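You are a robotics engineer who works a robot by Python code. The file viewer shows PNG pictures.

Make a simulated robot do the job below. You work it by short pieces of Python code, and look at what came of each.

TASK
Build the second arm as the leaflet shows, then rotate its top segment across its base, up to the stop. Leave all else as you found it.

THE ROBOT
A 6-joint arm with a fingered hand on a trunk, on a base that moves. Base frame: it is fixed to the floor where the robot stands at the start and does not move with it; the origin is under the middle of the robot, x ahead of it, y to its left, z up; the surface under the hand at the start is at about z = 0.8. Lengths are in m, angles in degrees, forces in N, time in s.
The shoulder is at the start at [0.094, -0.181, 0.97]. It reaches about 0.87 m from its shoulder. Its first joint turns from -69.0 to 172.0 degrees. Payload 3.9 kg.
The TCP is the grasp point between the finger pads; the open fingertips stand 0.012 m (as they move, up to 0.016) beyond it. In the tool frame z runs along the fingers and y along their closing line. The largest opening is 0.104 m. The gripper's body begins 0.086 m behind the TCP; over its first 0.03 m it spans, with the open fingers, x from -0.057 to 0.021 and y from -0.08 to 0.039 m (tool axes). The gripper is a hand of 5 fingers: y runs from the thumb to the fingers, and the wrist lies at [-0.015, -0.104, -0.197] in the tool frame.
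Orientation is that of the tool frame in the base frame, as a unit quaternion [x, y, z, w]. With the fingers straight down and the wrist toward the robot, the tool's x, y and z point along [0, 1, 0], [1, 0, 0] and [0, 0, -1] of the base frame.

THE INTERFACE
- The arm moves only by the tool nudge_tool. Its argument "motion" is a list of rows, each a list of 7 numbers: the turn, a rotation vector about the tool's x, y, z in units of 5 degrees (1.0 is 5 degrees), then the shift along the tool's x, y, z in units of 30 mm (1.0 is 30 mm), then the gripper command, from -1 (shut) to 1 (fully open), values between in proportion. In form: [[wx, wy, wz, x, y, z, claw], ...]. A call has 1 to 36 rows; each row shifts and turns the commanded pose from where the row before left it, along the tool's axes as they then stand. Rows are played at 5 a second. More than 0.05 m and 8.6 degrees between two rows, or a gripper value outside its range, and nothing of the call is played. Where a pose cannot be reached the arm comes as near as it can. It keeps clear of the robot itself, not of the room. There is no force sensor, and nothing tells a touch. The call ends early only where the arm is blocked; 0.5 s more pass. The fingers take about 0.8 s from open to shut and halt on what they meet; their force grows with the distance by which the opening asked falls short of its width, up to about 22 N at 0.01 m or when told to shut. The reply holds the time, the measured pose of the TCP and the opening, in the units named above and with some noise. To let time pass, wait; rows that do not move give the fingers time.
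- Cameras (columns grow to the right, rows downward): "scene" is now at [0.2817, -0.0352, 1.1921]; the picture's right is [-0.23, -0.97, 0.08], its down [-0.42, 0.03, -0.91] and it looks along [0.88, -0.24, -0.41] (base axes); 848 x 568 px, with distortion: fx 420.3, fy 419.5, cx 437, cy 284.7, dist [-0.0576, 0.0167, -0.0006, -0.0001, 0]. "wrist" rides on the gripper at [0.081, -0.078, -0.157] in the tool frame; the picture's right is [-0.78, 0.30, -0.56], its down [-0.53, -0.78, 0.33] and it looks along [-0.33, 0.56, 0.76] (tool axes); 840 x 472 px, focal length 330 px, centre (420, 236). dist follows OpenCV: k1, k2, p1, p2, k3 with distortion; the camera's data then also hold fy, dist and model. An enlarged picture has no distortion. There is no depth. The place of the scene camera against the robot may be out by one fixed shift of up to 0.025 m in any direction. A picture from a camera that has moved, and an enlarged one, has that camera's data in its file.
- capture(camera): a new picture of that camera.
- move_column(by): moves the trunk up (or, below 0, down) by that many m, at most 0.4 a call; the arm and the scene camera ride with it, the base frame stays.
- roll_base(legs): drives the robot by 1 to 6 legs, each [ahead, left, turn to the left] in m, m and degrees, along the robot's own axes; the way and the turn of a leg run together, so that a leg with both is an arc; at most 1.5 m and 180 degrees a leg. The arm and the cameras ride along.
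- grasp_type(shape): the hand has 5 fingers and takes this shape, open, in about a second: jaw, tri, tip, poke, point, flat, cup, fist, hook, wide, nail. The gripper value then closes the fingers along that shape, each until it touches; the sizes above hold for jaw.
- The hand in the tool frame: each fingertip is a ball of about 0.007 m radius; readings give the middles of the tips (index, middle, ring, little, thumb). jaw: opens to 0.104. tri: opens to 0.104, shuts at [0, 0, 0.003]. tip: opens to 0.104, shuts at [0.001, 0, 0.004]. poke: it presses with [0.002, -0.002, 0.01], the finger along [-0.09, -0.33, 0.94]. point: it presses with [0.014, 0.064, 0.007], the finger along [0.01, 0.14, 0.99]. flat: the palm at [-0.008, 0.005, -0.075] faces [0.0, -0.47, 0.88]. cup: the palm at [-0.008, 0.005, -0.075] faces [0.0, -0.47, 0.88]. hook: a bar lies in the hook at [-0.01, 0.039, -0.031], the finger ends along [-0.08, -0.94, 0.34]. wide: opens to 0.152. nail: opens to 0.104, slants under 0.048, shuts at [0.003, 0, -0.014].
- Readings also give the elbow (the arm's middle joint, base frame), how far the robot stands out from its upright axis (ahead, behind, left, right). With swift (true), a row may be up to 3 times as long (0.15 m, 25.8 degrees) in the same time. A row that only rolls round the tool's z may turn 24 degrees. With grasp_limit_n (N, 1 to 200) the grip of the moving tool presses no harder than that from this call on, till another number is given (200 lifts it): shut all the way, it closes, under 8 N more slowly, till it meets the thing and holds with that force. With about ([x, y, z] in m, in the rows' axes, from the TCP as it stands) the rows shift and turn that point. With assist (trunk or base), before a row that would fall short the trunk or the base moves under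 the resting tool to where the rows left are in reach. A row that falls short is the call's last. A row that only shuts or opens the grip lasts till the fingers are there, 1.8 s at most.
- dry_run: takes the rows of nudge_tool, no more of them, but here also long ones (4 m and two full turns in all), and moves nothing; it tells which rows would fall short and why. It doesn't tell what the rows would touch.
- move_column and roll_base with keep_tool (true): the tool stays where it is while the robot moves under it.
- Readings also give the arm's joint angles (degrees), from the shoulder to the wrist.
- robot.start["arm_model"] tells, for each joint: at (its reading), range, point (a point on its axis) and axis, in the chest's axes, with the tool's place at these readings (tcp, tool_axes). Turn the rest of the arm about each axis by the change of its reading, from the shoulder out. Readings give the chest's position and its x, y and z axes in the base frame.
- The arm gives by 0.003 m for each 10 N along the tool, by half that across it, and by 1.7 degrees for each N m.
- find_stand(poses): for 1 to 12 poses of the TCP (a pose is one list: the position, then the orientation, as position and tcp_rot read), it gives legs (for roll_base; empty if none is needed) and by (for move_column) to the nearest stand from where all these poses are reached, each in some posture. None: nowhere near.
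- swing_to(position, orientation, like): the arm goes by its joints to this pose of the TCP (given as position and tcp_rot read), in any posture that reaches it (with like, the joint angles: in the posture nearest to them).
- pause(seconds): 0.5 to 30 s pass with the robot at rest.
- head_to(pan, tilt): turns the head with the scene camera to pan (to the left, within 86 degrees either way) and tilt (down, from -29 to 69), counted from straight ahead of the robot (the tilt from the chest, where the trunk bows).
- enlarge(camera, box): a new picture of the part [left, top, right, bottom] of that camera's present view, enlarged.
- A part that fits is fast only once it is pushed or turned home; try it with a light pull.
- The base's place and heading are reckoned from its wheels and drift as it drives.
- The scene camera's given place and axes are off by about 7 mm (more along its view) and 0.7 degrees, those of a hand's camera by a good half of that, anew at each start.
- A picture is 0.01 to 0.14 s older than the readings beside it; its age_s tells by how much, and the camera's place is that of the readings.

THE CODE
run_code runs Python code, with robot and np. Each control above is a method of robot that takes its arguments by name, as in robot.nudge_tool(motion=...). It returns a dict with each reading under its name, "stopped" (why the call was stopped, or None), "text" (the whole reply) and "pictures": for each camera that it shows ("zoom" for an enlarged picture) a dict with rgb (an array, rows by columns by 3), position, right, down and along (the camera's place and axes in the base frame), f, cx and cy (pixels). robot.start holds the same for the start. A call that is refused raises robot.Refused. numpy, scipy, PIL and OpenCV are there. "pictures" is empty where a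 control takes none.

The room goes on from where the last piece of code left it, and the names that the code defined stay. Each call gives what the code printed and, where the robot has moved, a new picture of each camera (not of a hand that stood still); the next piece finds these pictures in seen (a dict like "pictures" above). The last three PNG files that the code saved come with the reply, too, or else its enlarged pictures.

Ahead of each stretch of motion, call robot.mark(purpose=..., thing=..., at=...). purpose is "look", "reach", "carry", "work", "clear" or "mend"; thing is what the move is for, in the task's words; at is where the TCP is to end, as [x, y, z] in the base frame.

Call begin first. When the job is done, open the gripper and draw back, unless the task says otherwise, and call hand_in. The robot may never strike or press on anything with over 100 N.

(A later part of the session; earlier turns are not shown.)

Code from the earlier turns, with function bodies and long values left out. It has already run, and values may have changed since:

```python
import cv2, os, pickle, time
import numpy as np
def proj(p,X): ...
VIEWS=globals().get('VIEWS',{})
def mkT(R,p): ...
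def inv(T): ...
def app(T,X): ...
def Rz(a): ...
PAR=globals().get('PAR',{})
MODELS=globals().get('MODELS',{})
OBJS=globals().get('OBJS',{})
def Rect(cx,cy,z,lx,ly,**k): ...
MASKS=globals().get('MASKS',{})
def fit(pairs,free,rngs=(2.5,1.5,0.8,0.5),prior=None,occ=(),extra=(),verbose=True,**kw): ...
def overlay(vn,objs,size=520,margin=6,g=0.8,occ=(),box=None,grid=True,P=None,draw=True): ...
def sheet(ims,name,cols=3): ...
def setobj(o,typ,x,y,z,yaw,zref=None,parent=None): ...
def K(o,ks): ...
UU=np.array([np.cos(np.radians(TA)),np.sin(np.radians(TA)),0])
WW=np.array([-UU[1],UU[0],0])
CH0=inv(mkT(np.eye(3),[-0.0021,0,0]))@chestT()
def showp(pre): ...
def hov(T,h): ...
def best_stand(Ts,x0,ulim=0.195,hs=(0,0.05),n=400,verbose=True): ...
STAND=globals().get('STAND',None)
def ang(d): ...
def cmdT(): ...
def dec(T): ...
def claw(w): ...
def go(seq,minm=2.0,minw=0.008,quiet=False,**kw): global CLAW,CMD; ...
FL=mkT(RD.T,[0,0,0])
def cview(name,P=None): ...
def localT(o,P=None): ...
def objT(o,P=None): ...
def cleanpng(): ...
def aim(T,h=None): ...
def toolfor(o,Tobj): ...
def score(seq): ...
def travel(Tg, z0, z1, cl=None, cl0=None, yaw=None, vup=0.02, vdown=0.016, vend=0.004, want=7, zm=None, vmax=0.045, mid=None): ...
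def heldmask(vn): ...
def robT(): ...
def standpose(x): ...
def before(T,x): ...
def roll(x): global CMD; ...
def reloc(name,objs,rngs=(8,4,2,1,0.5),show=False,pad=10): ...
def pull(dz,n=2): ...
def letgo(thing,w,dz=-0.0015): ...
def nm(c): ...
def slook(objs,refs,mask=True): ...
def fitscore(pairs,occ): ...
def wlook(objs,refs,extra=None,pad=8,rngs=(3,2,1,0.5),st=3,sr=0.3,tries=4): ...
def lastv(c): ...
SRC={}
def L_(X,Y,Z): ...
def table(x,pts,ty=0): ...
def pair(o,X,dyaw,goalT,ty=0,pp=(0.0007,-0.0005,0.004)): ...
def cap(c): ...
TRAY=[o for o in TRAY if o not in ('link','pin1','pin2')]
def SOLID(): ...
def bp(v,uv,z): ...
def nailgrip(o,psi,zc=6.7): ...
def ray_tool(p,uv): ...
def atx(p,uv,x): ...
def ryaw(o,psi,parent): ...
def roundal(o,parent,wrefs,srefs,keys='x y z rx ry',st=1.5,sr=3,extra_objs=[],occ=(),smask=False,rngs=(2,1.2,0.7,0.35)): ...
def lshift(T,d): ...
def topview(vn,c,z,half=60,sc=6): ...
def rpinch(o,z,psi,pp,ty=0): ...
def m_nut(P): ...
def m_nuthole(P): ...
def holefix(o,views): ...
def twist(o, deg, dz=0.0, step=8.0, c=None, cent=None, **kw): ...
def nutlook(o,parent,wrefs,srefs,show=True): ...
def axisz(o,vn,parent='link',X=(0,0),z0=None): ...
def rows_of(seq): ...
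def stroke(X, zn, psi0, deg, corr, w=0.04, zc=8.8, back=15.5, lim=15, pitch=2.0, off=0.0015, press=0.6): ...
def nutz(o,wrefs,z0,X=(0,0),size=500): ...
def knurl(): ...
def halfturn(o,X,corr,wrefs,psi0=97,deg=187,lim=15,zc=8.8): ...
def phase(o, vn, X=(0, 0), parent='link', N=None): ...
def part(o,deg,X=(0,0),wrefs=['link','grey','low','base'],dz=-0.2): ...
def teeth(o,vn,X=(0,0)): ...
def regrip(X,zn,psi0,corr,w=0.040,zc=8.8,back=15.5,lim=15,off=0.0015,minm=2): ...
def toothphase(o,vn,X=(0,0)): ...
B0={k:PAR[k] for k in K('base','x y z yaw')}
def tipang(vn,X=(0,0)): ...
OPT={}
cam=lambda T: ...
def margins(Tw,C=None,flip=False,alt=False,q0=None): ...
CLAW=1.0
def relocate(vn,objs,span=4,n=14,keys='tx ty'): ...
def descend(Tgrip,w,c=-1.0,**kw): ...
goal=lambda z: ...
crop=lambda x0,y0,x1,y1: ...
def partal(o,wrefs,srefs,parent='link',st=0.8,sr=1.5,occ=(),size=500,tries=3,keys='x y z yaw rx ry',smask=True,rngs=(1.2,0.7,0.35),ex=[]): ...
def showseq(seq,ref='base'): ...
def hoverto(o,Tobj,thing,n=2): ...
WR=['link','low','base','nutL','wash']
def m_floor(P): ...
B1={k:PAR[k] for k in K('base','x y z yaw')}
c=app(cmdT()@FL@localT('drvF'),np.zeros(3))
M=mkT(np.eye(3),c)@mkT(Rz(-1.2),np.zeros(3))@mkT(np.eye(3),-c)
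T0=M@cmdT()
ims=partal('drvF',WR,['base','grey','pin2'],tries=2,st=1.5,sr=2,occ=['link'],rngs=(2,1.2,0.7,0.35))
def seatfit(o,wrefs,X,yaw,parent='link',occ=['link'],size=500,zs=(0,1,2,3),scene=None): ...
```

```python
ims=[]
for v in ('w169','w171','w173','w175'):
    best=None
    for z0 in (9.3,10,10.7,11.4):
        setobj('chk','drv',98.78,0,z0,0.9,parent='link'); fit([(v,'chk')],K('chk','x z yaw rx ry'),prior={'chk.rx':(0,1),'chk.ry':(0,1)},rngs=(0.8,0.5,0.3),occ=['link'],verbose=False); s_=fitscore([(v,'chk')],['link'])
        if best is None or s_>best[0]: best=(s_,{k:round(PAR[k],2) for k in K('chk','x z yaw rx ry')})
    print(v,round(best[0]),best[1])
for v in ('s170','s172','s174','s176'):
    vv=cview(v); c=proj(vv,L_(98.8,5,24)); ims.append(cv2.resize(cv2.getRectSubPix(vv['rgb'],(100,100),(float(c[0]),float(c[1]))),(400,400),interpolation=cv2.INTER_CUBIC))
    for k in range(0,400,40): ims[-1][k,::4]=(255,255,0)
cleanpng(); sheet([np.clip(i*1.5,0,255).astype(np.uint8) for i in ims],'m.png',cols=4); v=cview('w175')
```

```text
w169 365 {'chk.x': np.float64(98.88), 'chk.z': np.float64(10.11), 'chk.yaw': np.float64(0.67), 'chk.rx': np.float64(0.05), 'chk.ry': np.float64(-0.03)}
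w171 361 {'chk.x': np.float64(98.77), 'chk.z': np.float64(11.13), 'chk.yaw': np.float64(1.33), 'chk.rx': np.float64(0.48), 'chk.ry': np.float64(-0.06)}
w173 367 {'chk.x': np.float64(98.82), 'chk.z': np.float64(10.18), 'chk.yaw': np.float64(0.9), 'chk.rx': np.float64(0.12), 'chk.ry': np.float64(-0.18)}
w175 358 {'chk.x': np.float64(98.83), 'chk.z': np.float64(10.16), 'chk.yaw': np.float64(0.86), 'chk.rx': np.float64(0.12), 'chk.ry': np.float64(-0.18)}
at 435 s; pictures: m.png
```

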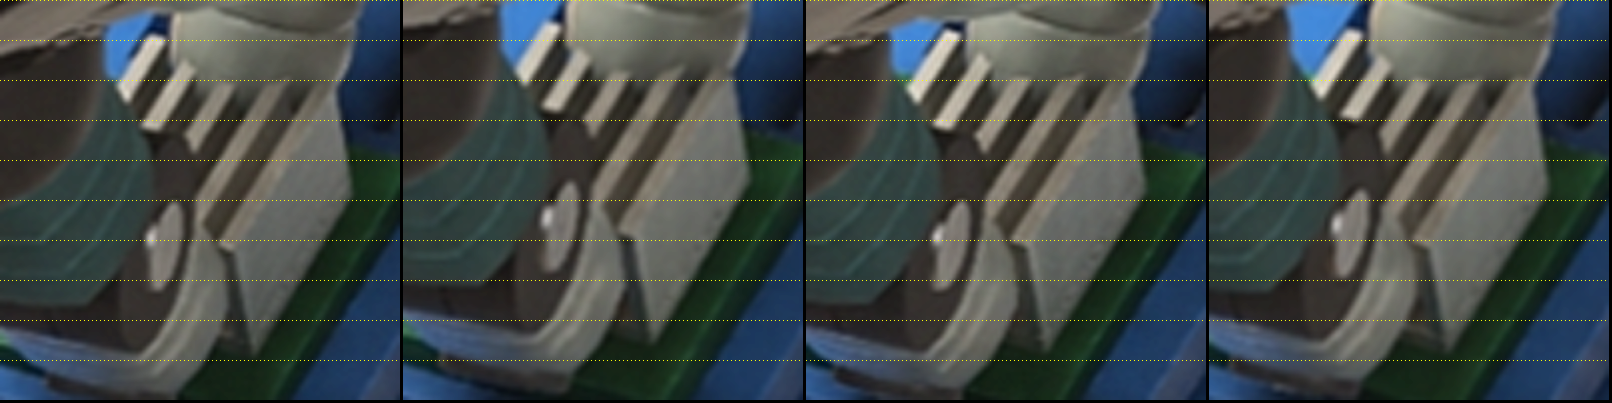

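```python
import inspect
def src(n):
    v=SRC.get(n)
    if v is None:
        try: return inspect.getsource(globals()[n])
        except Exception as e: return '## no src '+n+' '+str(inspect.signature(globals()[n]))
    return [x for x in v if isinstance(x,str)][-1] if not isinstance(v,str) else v
print(type(SRC['go']), [type(x) for x in SRC['go']])
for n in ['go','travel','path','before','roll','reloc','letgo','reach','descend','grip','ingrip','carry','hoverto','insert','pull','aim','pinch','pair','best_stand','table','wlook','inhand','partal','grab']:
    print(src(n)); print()
```

```text
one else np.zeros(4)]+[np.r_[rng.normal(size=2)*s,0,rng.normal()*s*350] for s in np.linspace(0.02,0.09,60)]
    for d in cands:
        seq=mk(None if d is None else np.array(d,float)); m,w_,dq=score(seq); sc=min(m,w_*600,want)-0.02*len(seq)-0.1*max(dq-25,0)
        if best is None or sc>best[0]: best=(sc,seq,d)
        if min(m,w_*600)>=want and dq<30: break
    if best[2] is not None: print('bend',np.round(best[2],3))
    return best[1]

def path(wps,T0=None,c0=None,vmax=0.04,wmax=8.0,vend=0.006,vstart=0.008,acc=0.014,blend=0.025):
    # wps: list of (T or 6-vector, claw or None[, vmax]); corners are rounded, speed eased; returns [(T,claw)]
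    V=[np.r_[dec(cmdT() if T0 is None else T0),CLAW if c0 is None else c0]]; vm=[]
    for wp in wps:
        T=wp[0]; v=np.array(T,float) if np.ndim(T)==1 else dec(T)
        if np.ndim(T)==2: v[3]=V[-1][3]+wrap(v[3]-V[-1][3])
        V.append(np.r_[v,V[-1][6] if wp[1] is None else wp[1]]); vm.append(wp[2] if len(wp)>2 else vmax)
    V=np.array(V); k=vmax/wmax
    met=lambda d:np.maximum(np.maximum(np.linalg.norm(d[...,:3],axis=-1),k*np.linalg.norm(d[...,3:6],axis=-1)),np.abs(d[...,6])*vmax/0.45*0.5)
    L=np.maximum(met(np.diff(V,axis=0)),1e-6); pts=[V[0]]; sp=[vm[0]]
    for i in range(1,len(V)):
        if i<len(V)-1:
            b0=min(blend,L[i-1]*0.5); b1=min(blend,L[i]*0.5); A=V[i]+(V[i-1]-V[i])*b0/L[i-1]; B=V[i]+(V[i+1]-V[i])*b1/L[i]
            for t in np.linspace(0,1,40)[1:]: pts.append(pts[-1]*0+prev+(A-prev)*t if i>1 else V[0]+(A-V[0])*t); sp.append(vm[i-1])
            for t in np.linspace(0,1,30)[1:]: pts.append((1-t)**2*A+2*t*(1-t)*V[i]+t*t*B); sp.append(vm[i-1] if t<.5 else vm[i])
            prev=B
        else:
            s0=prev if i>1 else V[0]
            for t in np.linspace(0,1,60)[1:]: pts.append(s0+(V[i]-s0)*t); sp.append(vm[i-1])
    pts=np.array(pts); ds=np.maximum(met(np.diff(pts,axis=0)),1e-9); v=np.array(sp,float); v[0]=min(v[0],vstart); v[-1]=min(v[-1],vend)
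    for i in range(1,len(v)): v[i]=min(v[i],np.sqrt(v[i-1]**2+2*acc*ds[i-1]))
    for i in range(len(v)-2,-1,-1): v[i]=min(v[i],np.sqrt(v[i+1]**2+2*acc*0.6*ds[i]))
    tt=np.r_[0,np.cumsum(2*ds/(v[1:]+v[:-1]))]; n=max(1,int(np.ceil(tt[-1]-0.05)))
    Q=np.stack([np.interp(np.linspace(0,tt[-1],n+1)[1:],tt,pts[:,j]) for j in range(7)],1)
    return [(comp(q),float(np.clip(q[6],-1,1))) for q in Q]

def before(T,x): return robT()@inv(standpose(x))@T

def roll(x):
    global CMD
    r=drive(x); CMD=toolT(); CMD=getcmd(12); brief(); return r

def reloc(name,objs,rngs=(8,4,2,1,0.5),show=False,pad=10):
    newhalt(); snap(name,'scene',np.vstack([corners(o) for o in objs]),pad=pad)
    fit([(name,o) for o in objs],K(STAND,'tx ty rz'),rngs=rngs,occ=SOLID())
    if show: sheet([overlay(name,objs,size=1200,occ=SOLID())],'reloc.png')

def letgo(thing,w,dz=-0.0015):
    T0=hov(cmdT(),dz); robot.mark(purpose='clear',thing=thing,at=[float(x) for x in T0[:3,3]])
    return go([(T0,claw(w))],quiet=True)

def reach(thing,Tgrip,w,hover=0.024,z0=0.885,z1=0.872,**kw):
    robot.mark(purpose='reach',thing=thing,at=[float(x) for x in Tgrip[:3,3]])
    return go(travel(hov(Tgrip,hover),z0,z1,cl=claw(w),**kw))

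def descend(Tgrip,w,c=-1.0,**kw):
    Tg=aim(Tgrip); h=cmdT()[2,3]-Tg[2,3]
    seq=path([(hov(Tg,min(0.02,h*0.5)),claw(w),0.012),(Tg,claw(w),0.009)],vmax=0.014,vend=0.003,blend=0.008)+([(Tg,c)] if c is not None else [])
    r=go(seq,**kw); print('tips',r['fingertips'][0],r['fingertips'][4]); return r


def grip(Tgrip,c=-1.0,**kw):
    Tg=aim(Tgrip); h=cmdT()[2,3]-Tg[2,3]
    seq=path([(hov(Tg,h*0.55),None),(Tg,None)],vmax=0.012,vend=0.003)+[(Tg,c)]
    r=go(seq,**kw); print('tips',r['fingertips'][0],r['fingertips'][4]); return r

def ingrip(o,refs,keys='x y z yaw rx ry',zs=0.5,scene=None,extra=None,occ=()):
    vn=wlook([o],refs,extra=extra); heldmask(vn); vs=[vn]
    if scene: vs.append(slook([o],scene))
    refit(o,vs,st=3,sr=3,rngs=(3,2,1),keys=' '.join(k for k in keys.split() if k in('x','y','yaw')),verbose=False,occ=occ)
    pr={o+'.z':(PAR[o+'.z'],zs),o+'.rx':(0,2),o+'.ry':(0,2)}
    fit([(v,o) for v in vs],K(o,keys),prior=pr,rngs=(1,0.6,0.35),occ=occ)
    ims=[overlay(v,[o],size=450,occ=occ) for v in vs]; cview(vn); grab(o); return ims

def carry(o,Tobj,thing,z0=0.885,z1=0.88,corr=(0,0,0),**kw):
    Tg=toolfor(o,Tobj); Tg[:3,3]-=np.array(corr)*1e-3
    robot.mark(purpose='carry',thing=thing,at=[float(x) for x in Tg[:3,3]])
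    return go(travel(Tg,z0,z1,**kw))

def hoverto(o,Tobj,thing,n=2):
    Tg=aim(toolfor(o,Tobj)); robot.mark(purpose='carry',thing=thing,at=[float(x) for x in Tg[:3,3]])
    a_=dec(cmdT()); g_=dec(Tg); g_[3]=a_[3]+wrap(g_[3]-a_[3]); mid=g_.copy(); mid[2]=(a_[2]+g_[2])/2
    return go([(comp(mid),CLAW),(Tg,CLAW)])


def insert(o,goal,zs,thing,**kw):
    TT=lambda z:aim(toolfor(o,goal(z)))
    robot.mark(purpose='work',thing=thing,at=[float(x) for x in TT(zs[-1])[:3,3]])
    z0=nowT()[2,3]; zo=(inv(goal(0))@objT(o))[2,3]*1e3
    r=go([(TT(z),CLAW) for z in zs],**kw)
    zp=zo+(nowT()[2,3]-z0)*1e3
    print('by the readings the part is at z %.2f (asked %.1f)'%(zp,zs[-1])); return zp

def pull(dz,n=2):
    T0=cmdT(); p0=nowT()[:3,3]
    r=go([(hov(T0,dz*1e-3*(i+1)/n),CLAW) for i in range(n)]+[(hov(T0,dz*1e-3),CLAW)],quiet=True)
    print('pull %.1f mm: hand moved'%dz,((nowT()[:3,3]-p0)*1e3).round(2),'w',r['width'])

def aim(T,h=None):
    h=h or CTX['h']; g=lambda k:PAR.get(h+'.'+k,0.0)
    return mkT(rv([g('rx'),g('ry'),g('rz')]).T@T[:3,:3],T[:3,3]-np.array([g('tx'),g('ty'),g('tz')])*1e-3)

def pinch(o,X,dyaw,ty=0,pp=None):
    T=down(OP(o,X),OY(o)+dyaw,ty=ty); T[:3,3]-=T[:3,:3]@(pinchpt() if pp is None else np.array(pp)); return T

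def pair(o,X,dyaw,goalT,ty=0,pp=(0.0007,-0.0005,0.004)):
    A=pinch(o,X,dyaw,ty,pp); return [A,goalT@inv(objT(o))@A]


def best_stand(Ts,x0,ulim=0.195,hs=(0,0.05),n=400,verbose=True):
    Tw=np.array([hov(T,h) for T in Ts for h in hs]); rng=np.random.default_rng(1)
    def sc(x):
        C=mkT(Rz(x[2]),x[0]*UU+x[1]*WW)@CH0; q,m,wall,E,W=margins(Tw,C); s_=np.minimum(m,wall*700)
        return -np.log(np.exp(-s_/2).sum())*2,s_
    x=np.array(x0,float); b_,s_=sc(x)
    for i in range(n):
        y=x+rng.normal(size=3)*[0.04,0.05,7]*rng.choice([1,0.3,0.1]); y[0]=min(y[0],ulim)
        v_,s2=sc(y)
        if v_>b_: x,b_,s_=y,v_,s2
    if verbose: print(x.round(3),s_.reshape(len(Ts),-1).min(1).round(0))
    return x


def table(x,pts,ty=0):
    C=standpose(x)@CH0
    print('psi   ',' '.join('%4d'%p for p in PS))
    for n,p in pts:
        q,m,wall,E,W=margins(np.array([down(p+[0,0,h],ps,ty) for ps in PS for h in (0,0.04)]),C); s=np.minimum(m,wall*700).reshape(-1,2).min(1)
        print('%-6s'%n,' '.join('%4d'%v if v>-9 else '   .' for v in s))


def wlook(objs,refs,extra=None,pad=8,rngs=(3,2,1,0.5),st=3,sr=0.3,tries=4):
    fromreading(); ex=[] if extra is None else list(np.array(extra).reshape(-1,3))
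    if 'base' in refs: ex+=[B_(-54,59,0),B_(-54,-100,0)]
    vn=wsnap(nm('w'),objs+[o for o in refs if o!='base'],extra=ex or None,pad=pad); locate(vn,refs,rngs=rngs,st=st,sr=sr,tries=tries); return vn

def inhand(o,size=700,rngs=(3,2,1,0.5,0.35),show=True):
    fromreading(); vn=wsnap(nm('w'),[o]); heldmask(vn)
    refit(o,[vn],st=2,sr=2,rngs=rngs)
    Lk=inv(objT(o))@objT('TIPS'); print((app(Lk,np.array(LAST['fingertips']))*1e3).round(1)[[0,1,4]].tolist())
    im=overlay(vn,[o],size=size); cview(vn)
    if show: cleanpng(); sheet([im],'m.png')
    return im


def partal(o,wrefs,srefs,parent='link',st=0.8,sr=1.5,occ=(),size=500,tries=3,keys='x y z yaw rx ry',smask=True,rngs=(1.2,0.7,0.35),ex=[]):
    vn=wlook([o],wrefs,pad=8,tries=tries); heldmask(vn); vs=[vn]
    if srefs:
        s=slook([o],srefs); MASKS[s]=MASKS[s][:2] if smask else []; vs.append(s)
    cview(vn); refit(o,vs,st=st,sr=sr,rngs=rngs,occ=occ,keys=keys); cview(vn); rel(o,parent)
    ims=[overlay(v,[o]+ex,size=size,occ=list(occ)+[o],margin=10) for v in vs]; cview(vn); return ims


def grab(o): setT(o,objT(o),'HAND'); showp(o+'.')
at 435 s; pictures: none, as the robot has not moved
```

```python
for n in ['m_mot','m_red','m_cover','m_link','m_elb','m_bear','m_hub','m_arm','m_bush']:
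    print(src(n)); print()
for o in ['mot2','red2','black','bear','hub','arm','bush','nutR','link','drvF']:
    print(o,OBJS[o][:2] if isinstance(OBJS[o],(list,tuple)) else OBJS[o]); showp(o+'.')
print(TRAY, type(OPT), list(OPT.keys()) if isinstance(OPT,dict) else len(OPT))
print({k:round(v,2) for k,v in PAR.items() if k[:2] in('m.','r.','l.','c.','k.','e.')})
print(sorted(set(k.split('.')[0] for k in PAR if not k[1:2].isdigit()))[:120])
```

```text
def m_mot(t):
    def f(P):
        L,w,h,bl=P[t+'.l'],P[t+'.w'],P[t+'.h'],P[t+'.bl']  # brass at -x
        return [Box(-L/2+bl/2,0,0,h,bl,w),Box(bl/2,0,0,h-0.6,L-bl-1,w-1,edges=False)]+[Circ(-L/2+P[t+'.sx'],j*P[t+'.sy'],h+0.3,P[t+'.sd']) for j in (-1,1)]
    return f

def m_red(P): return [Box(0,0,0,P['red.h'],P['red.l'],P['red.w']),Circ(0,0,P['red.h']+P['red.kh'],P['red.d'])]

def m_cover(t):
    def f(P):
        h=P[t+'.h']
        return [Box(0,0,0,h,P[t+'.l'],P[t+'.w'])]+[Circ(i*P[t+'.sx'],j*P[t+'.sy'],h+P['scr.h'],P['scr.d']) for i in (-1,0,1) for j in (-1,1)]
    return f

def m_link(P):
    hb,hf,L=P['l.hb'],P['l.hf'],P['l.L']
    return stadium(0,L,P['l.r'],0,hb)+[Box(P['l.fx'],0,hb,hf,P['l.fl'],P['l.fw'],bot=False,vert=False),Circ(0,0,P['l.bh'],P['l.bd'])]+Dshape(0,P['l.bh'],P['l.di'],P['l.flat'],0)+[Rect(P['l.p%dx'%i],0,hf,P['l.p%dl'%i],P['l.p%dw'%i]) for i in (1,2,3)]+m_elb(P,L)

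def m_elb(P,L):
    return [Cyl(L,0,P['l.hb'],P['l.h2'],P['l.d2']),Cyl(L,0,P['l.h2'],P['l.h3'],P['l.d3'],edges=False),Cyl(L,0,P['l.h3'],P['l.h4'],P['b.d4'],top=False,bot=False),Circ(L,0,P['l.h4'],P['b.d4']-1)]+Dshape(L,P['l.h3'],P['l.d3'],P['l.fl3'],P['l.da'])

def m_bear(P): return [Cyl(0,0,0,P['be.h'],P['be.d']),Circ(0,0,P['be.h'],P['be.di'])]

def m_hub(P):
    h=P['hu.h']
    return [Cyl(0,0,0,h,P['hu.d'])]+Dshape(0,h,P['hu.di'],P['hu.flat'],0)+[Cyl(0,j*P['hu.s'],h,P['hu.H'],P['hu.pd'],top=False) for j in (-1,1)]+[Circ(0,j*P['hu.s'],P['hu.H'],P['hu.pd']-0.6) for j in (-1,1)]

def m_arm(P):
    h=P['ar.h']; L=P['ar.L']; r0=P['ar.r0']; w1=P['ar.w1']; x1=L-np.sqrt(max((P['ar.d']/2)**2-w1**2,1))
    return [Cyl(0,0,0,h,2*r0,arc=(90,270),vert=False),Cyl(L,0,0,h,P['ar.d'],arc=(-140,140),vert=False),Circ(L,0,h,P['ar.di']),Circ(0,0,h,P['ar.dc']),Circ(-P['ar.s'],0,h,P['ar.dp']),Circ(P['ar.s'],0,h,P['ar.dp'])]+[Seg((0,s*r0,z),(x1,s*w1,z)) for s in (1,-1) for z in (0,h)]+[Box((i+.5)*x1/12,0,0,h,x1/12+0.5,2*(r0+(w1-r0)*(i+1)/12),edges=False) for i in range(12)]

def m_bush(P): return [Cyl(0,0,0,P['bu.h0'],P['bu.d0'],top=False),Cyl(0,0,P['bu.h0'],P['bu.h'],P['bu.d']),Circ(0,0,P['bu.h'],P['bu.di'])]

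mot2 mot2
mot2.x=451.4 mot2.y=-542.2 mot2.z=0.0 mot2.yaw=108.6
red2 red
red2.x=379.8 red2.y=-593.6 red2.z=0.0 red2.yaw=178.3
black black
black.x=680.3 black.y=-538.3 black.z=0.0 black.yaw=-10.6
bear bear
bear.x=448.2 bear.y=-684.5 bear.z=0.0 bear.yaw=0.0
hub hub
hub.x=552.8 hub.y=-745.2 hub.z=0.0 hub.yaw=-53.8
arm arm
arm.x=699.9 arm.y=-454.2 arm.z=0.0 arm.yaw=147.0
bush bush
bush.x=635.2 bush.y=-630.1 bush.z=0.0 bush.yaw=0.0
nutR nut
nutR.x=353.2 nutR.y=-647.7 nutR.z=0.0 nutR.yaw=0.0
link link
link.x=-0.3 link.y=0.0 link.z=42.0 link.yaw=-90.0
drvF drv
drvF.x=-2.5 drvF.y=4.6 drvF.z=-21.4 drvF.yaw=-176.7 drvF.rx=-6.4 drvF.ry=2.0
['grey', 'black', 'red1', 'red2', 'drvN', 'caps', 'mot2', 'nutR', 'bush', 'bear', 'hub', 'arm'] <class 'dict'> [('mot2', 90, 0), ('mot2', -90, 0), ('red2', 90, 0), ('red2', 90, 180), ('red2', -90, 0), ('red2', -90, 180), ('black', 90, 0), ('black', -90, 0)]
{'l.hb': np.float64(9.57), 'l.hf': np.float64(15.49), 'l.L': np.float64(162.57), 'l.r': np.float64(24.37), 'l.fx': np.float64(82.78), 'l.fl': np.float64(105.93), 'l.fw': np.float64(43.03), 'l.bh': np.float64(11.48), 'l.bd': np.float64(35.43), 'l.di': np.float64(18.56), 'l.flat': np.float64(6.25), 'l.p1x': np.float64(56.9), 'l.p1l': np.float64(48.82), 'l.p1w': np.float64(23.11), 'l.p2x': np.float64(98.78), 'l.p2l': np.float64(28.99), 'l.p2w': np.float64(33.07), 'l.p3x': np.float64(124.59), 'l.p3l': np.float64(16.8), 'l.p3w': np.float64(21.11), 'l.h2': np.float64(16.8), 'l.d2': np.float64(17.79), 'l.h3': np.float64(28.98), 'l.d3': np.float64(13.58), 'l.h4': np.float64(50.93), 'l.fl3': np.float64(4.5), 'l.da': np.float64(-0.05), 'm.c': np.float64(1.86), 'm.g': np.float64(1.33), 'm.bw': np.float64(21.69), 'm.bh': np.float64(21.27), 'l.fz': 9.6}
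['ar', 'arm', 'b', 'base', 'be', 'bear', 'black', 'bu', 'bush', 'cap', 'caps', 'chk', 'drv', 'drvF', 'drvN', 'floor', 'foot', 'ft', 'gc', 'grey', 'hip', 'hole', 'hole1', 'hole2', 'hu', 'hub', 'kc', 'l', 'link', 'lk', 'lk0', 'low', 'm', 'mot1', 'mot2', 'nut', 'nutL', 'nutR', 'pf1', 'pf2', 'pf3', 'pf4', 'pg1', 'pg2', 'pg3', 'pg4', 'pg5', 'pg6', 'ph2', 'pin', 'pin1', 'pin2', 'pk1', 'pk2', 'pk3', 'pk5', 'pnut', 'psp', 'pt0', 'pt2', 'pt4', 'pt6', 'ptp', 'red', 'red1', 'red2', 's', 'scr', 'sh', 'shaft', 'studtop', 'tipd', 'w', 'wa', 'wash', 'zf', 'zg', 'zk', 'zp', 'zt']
at 435 s; pictures: none, as the robot has not moved
```

```python
import os,glob
print(os.getcwd(), sorted(glob.glob('*.png')))
print({k:round(float(v),2) for k,v in PAR.items() if k.split('.')[0] in('mot2','mot1','red','kc','gc','scr','be','hu','ar','bu')})
for k,v in OPT.items():
    print(k,[np.round(dec(T),3).tolist() for T in v] if isinstance(v,list) else v)
print([k for k in VIEWS.keys()][:80])
r=robot.capture(camera='scene'); 
from PIL import Image
cleanpng(); Image.fromarray(r['pictures']['scene']['rgb']).save('scene.png')
r=robot.capture(camera='wrist'); Image.fromarray(r['pictures']['wrist']['rgb']).save('wrist.png')
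```

```text
/workdir/runs/start0 ['a.png', 'b.png', 'c.png', 'l1.png', 'l2.png', 'l3.png', 'leaf.png', 'm.png', 'm2.png', 'o.png', 'o2.png', 'r.png', 'reloc.png', 's0.png', 'w0.png', 'z.png']
{'gc.h': 27.59, 'gc.l': 147.61, 'gc.w': 48.84, 'gc.sx': 61.84, 'gc.sy': 15.97, 'kc.h': 27.5, 'kc.l': 111.71, 'kc.w': 48.81, 'kc.sx': 43.94, 'kc.sy': 15.97, 'scr.h': 0.55, 'scr.d': 4.95, 'red.h': 18.11, 'red.l': 15.43, 'red.w': 19.34, 'red.kh': 1.25, 'red.d': 9.87, 'be.h': 7.53, 'be.d': 31.8, 'be.di': 18.6, 'bu.h0': 11.92, 'bu.d0': 11.95, 'bu.h': 19.52, 'bu.d': 17.83, 'bu.di': 7.95, 'hu.h': 11.74, 'hu.d': 37.59, 'hu.di': 14.47, 'hu.flat': 4.7, 'hu.s': 11.94, 'hu.H': 19.94, 'hu.pd': 4.93, 'ar.h': 13.01, 'ar.L': 160.53, 'ar.r0': 17.72, 'ar.w1': 7.21, 'ar.d': 24.48, 'ar.di': 13.54, 'ar.dc': 7.36, 'ar.dp': 6.31, 'ar.s': 11.97, 'mot2.x': 451.4, 'mot2.y': -542.23, 'mot2.z': 0.0, 'mot2.yaw': 108.59, 'mot2.rx': 0.0, 'mot2.ry': 0.0, 'mot1.x': 56.55, 'mot1.y': 0.0, 'mot1.z': 9.95, 'mot1.yaw': 0.0, 'mot1.rx': 0.0, 'mot1.ry': 0.0}
('mot2', 90, 0) [[0.449, -0.537, 0.82, -161.406, 0.0, 0.0], [0.748, -0.045, 0.878, 64.595, 0.0, 0.0]]
('mot2', -90, 0) [[0.45, -0.538, 0.82, 18.594, 0.0, 0.0], [0.746, -0.045, 0.878, -115.405, 0.0, 0.0]]
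('red2', 90, 0) [[0.379, -0.594, 0.818, -91.702, 0.0, 0.0], [0.681, -0.014, 0.876, -115.405, 0.0, 0.0]]
('red2', 90, 180) [[0.379, -0.594, 0.818, -91.702, 0.0, 0.0], [0.682, -0.013, 0.876, 64.595, 0.0, 0.0]]
('red2', -90, 0) [[0.381, -0.593, 0.818, 88.298, 0.0, 0.0], [0.682, -0.013, 0.876, 64.595, 0.0, 0.0]]
('red2', -90, 180) [[0.381, -0.593, 0.818, 88.298, 0.0, 0.0], [0.681, -0.014, 0.876, -115.405, 0.0, 0.0]]
('black', 90, 0) [[0.681, -0.538, 0.828, 79.427, 0.0, 0.0], [0.718, -0.032, 0.886, -115.405, 0.0, 0.0]]
('black', -90, 0) [[0.68, -0.539, 0.828, -100.573, 0.0, 0.0], [0.72, -0.031, 0.886, 64.595, 0.0, 0.0]]
['s0', 'w0', 'leaf', 's1', 'r1', 'r0', 'sw', 's2', 's3', 'r3', 's4', '_t', 's5', 'w1', 'w2', 's6', 'w3', 's7', 'w4', 'w5', 's8', 'w6', 'w7', 's9', 'w8', 's10', 's11', 'w9', 'w10', 's12', 'w11', 's13', 'w12', 's14', 's15', 's16', 'w21', 'w22', 's23', 'w24', 's25', 'w26', 'w27', 'w28', 'w29', 'w30', 'w31', 'w32', 'w33', 'w34', 'w35', 's36', 'w37', 's38', 'w39', 'w40', 'w41', 'w42', 'w43', 'w44', 's45', 'w46', 's47', 'w48', 's49', 'w50', 's51', 'w52', 's53', 'w54', 's55', 'w56', 's57', 'w58', 's59', 'w60', 's61', 's62', 's63', 's64']
at 435 s; pictures: scene.png, wrist.png
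```

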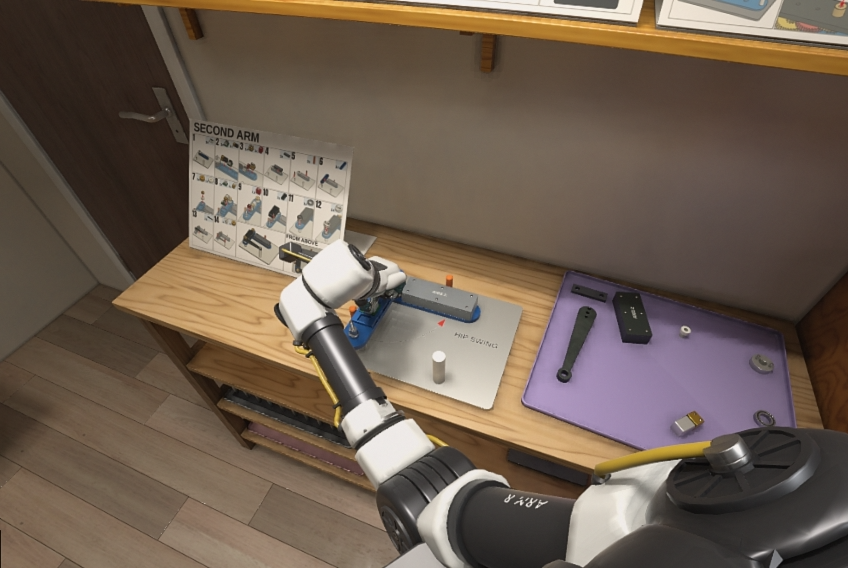

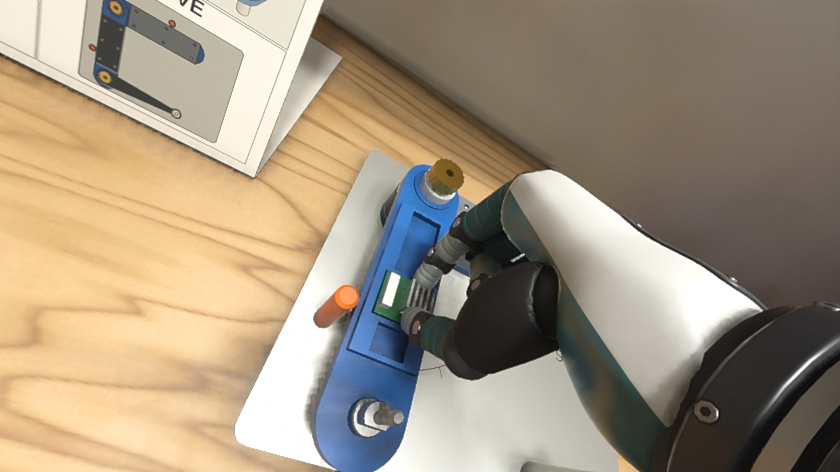

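View /workdir/runs/start0/leaf.png

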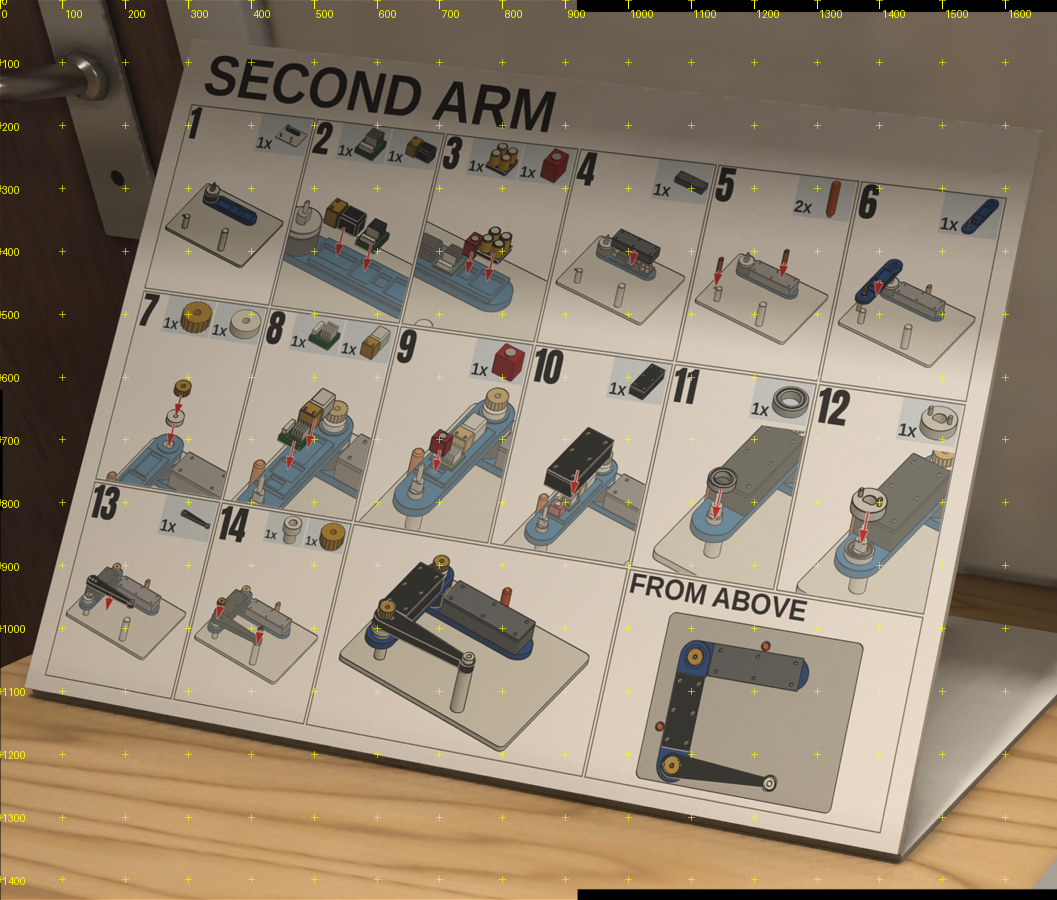

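View /workdir/runs/start0/l2.png

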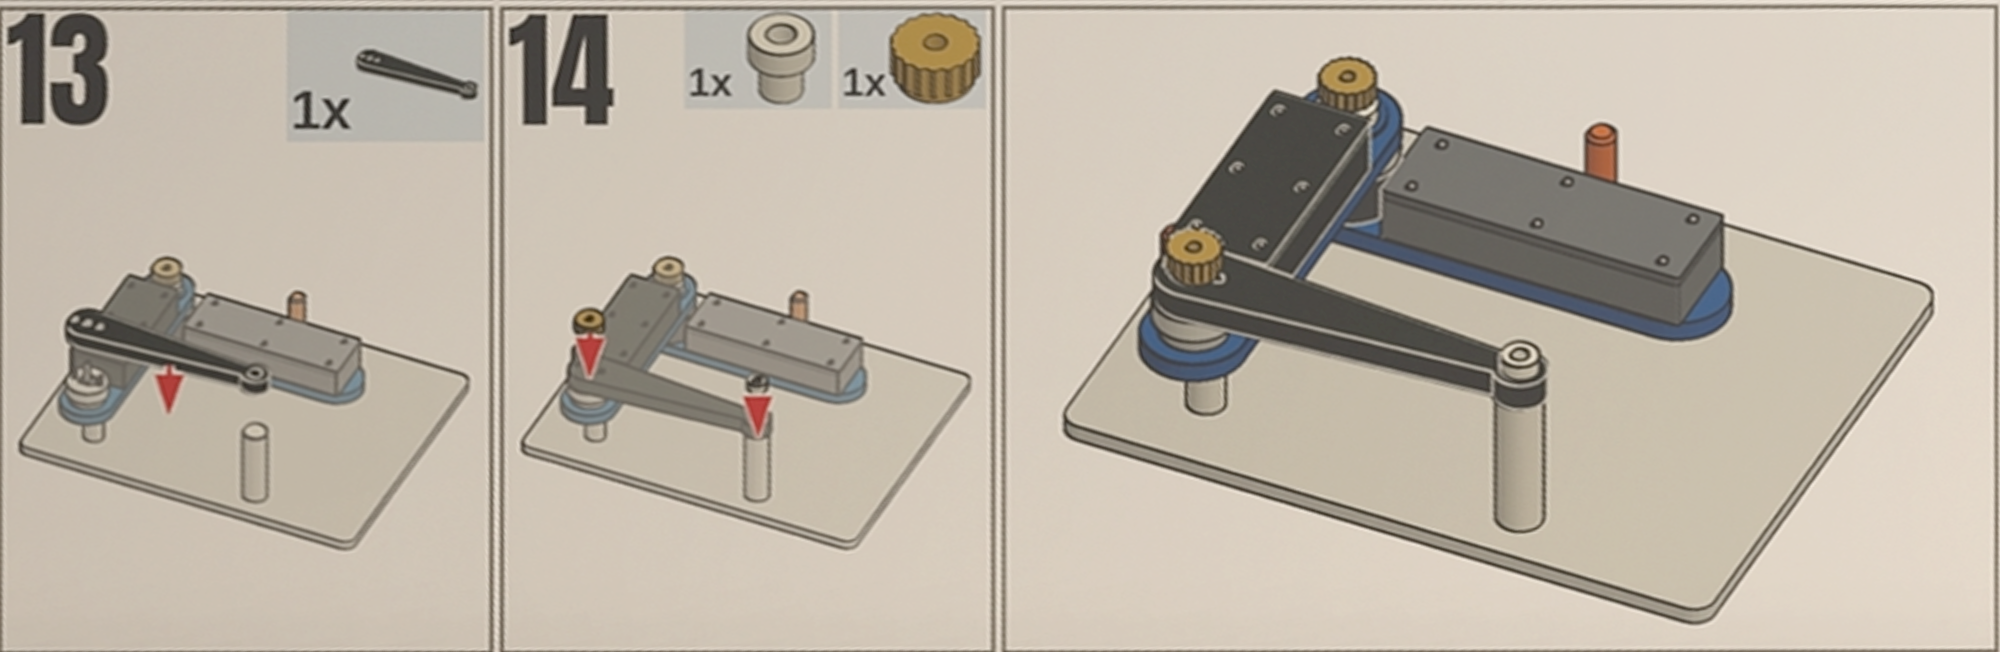

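View /workdir/runs/start0/l3.png

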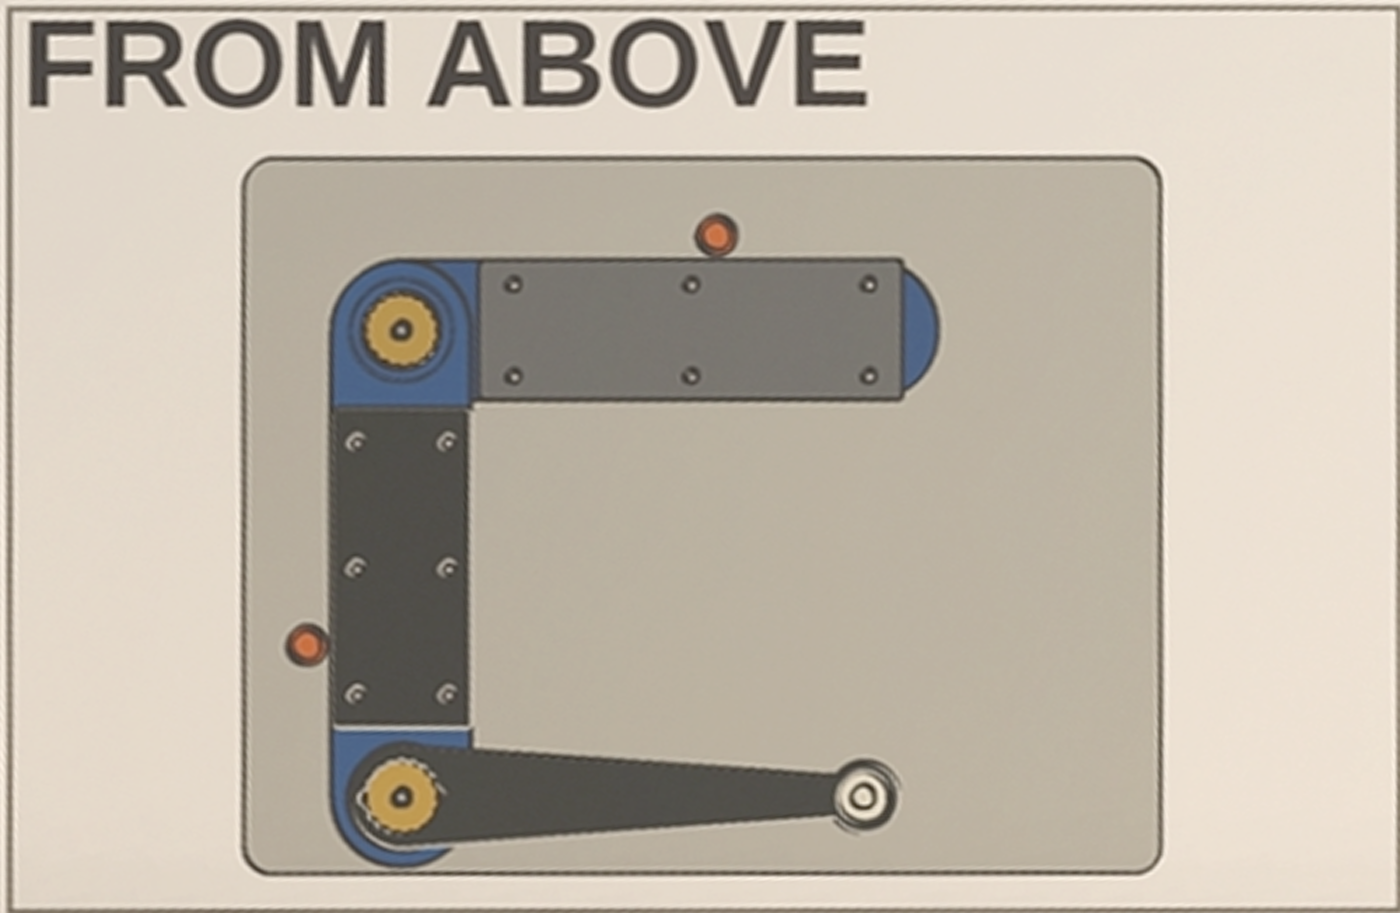

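```python
print({k:round(float(v),2) for k,v in PAR.items() if k.startswith('mot') and k.split('.')[0] not in('mot1',)}, OBJS['mot1'], OBJS['mot2'])
print([k for k in PAR if k.endswith('.bl')])
def linkT(x,y,z,yaw): return objT('link')@mkT(Rz(yaw),np.array([x,y,z])*1e-3)
Gm=linkT(56.9,0,10,180); Gr=linkT(124.6,0,10,180); Gk=linkT(82.8,0,9.8,0)
Pm=pair('mot2',(0,0,16),90,Gm); Pr=pair('red2',(0,0,14.5),90,Gr); Pk=pair('black',(0,0,20),-90,Gk)
for P_ in (Pm,Pr,Pk): print([np.round(dec(T),3).tolist() for T in P_])
x1=best_stand(Pm,(0.174,0.294,1))
x2=best_stand(Pm+Pr,(0.1,0.22,5))
x3=best_stand(Pm+Pr+Pk,(0.13,0.22,8))
x4=best_stand(Pr+Pk,(0.08,0.18,10))
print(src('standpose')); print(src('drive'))
```

```text
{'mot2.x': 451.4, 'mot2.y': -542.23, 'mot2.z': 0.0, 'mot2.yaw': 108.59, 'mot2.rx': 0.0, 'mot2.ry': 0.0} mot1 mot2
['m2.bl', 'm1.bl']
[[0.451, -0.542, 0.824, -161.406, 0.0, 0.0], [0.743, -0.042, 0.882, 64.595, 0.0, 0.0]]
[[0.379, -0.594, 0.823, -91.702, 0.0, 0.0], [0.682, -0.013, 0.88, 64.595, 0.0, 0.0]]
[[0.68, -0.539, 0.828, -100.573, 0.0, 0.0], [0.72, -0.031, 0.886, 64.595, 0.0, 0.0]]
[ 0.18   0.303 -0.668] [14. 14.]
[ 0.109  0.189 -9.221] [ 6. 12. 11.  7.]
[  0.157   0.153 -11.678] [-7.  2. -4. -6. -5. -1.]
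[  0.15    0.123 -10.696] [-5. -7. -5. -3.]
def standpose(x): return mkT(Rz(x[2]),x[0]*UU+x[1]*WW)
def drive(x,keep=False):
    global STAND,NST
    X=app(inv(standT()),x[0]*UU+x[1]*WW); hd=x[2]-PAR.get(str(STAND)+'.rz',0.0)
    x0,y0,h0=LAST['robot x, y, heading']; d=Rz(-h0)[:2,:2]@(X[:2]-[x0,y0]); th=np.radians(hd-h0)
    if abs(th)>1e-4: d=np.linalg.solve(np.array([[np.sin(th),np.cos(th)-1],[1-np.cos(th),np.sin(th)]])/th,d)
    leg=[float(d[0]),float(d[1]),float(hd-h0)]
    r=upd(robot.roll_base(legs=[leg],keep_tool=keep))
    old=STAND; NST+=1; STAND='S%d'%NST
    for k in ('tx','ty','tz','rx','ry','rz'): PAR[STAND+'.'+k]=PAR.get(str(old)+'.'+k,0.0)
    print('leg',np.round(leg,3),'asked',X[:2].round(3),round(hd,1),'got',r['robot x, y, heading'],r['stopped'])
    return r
at 435 s; pictures: none, as the robot has not moved
```

```python
xs=np.array([0.175,0.30,0.0])
def uw(p): return np.round([p@UU,p@WW,p[2]],3)
def standnow():
    R=robT(); return np.array([R[:3,3]@UU,R[:3,3]@WW,ang(R[:2,0])])
print(standnow(), UU,WW)
Th=hov(Pm[0],0.10)
Tb=before(Th,xs); print('after',uw(Th[:3,3]),dec(Th).round(3),'before',uw(Tb[:3,3]),dec(Tb).round(3))
print('now',uw(cmdT()[:3,3]),dec(cmdT()).round(3))
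C=standpose(xs)@CH0
print(margins(np.array([Th,hov(Pm[0],0.025),Pm[0],hov(Pm[1],0.05),Pm[1]]),C)[:3])
x0=standnow()
for t in np.linspace(0,1,6):
    x=x0+(xs-x0)*t; T=standpose(x)@inv(standpose(xs))@Th; print(uw(T[:3,3]),margins(np.array([T]),standpose(x)@CH0)[1:3])
```

```text
[ 0.1203 -0.0466 27.665 ] [ 0.9059 -0.4236  0.    ] [0.4236 0.9059 0.    ]
after [ 0.638 -0.3    0.924] [   0.451   -0.542    0.924 -161.406    0.       0.   ] before [ 0.809 -0.363  0.924] [   0.579   -0.671    0.924 -133.741    0.       0.   ]
now [0.648 0.273 0.885] [  0.703  -0.027   0.885 -28.325  -1.995   6.381]
(array([[ -29.9727,   87.57  ,    0.    ,   71.992 ,   75.7462,  -90.3308,  146.4998],
       [   1.9239,   60.311 ,    0.    ,   55.316 ,   36.6945,  -99.3896,  132.0031],
       [   7.7231,   55.7905,    0.    ,   47.6833,   29.632 ,  -96.1464,  128.6114],
       [  19.5468,   24.5624,    0.    ,  108.8253,   59.1211, -100.5971,  -42.8384],
       [  16.5939,   21.8494,    0.    ,  103.6677,   55.2455,  -96.0256,  -49.3244]]), array([-12.6715,  15.6104,  16.169 ,  14.4029,  18.9744]), array([0.1851, 0.1851, 0.1851, 0.2023, 0.2023]))
[ 0.809 -0.363  0.924] (array([-12.6715]), array([0.0327]))
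[ 0.786 -0.359  0.924] (array([-12.6715]), array([0.0513]))
[ 0.757 -0.351  0.924] (array([-12.6715]), array([0.077]))
[ 0.722 -0.338  0.924] (array([-12.6715]), array([0.1094]))
[ 0.682 -0.322  0.924] (array([-12.6715]), array([0.1482]))
[ 0.638 -0.3    0.924] (array([-12.6715]), array([0.1851]))
at 435 s; pictures: none, as the robot has not moved
```

```python
letgo('second driver',0.03)
setobj('drvF','drv',98.8,0,10.1,0,parent='link')
for h in (0.05,0.06,0.07):
    print(h,margins(np.array([hov(Pm[0],h)]),standpose(xs)@CH0)[1])
Th=hov(Pm[0],0.06); Tb=before(Th,xs)
seq=travel(Tb,0.935,0.89,cl=claw(0.045),zm=0.93)
showseq(seq); print(score(seq))
```

```text
rows 1 min margin 8 at 0 end 8 wall 0.255 max dq 1 end q [ 28 -11   0  76 -40 -78  60]
0.05 [13.2785]
0.06 [11.1333]
0.07 [8.3752]
bend [ 0.053 -0.045  0.    18.77 ]
[2, -100, 88]-28 [3, -99, 107]-28 [14, -94, 122]-30 [42, -82, 125]-32 [80, -65, 124]-36 [120, -48, 123]-40 [159, -30, 123]-44 [199, -12, 122]-48 [239, 5, 122]-52 [279, 23, 121]-56 [318, 41, 120]-60 [358, 51, 117]-67 [391, 52, 113]-75 [423, 54, 109]-83 [456, 56, 104]-90 [488, 57, 100]-98 [520, 59, 96]-106 [553, 61, 91]-113 [582, 62, 88]-120 [605, 63, 84]-126 [623, 64, 82]-130 [635, 65, 79]-133 [638, 65, 74]-134
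(np.float64(7.086201416274258), np.float64(0.03265415653509098), np.float64(8.4027754198205))
at 436 s; pictures: scene, wrist
```

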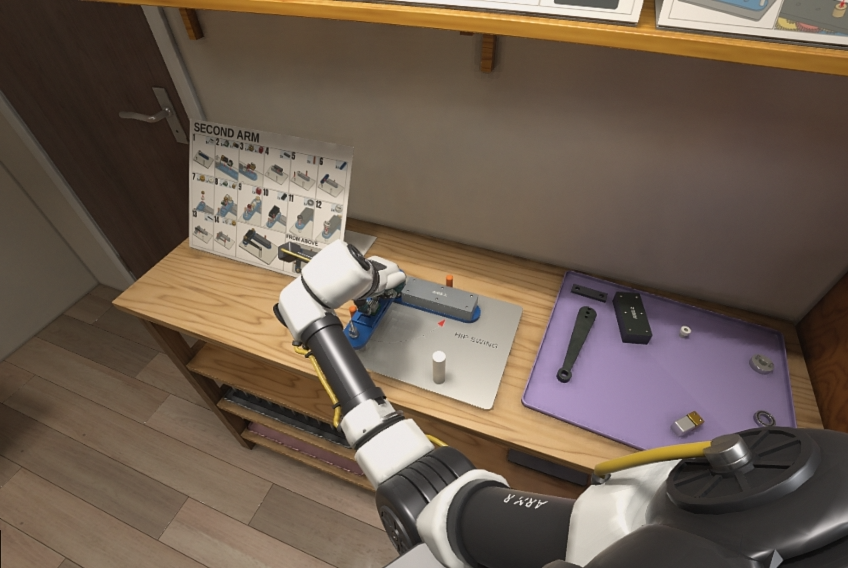

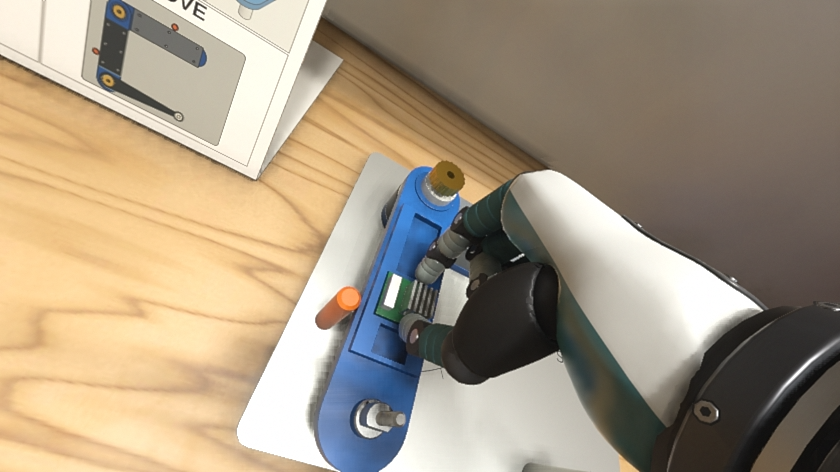

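```python
robot.mark(purpose='reach',thing='silver motor',at=[float(x) for x in Pm[0][:3,3]])
go(seq)
roll(xs)
reloc(nm('s'),['base','low','grey','pin2','link'],show=True)
showp(STAND+'.')
```

```text
rows 23 min margin 7 at 1 end 13 wall 0.033 max dq 8 end q [  -1   65    0   61   43 -102  134]
t 441.4 pos [ 576.4 -672.1  881.9] yaw -133.8 z-axis [ 0.003  0.001 -1.   ] w 0.0423 q [-8.1, 69.1, 0.0, 66.0, 49.9, -101.3, 139.2] stopped None
   meas-cmd mm [-2.35 -0.72 -2.11] deg(tool) [0.15 0.06 0.04]
leg [  0.263   0.238 -27.665] asked [0.287 0.196] -0.2 got [0.2896, 0.1863, -0.8] None
getcmd n 60 rms 0.48 vs tracked mm [-0.27 -0.49  0.15] deg [ 0.03 -0.02 -0.02] reading-cmd [ 0.27  0.49 -0.15]
t 444.1 pos [ 445.9 -554.5  883.8] yaw -162.0 z-axis [ 0.    -0.003 -1.   ] w 0.0423 q [-8.6, 69.5, 0.0, 66.4, 50.4, -101.2, 139.5] stopped None
S7.tx=1.93(0.06) S7.ty=2.54(0.04) S7.rz=0.12(0.01)
  res: s177/base n348 m0.24 s177/low n165 m0.10 s177/grey n551 m0.27 s177/pin2 n152 m0.14 s177/link n1186 m0.20
S7.tx=1.9 S7.ty=2.5 S7.tz=0.0 S7.rz=0.1
at 444 s; pictures: scene, wrist, reloc.png
```

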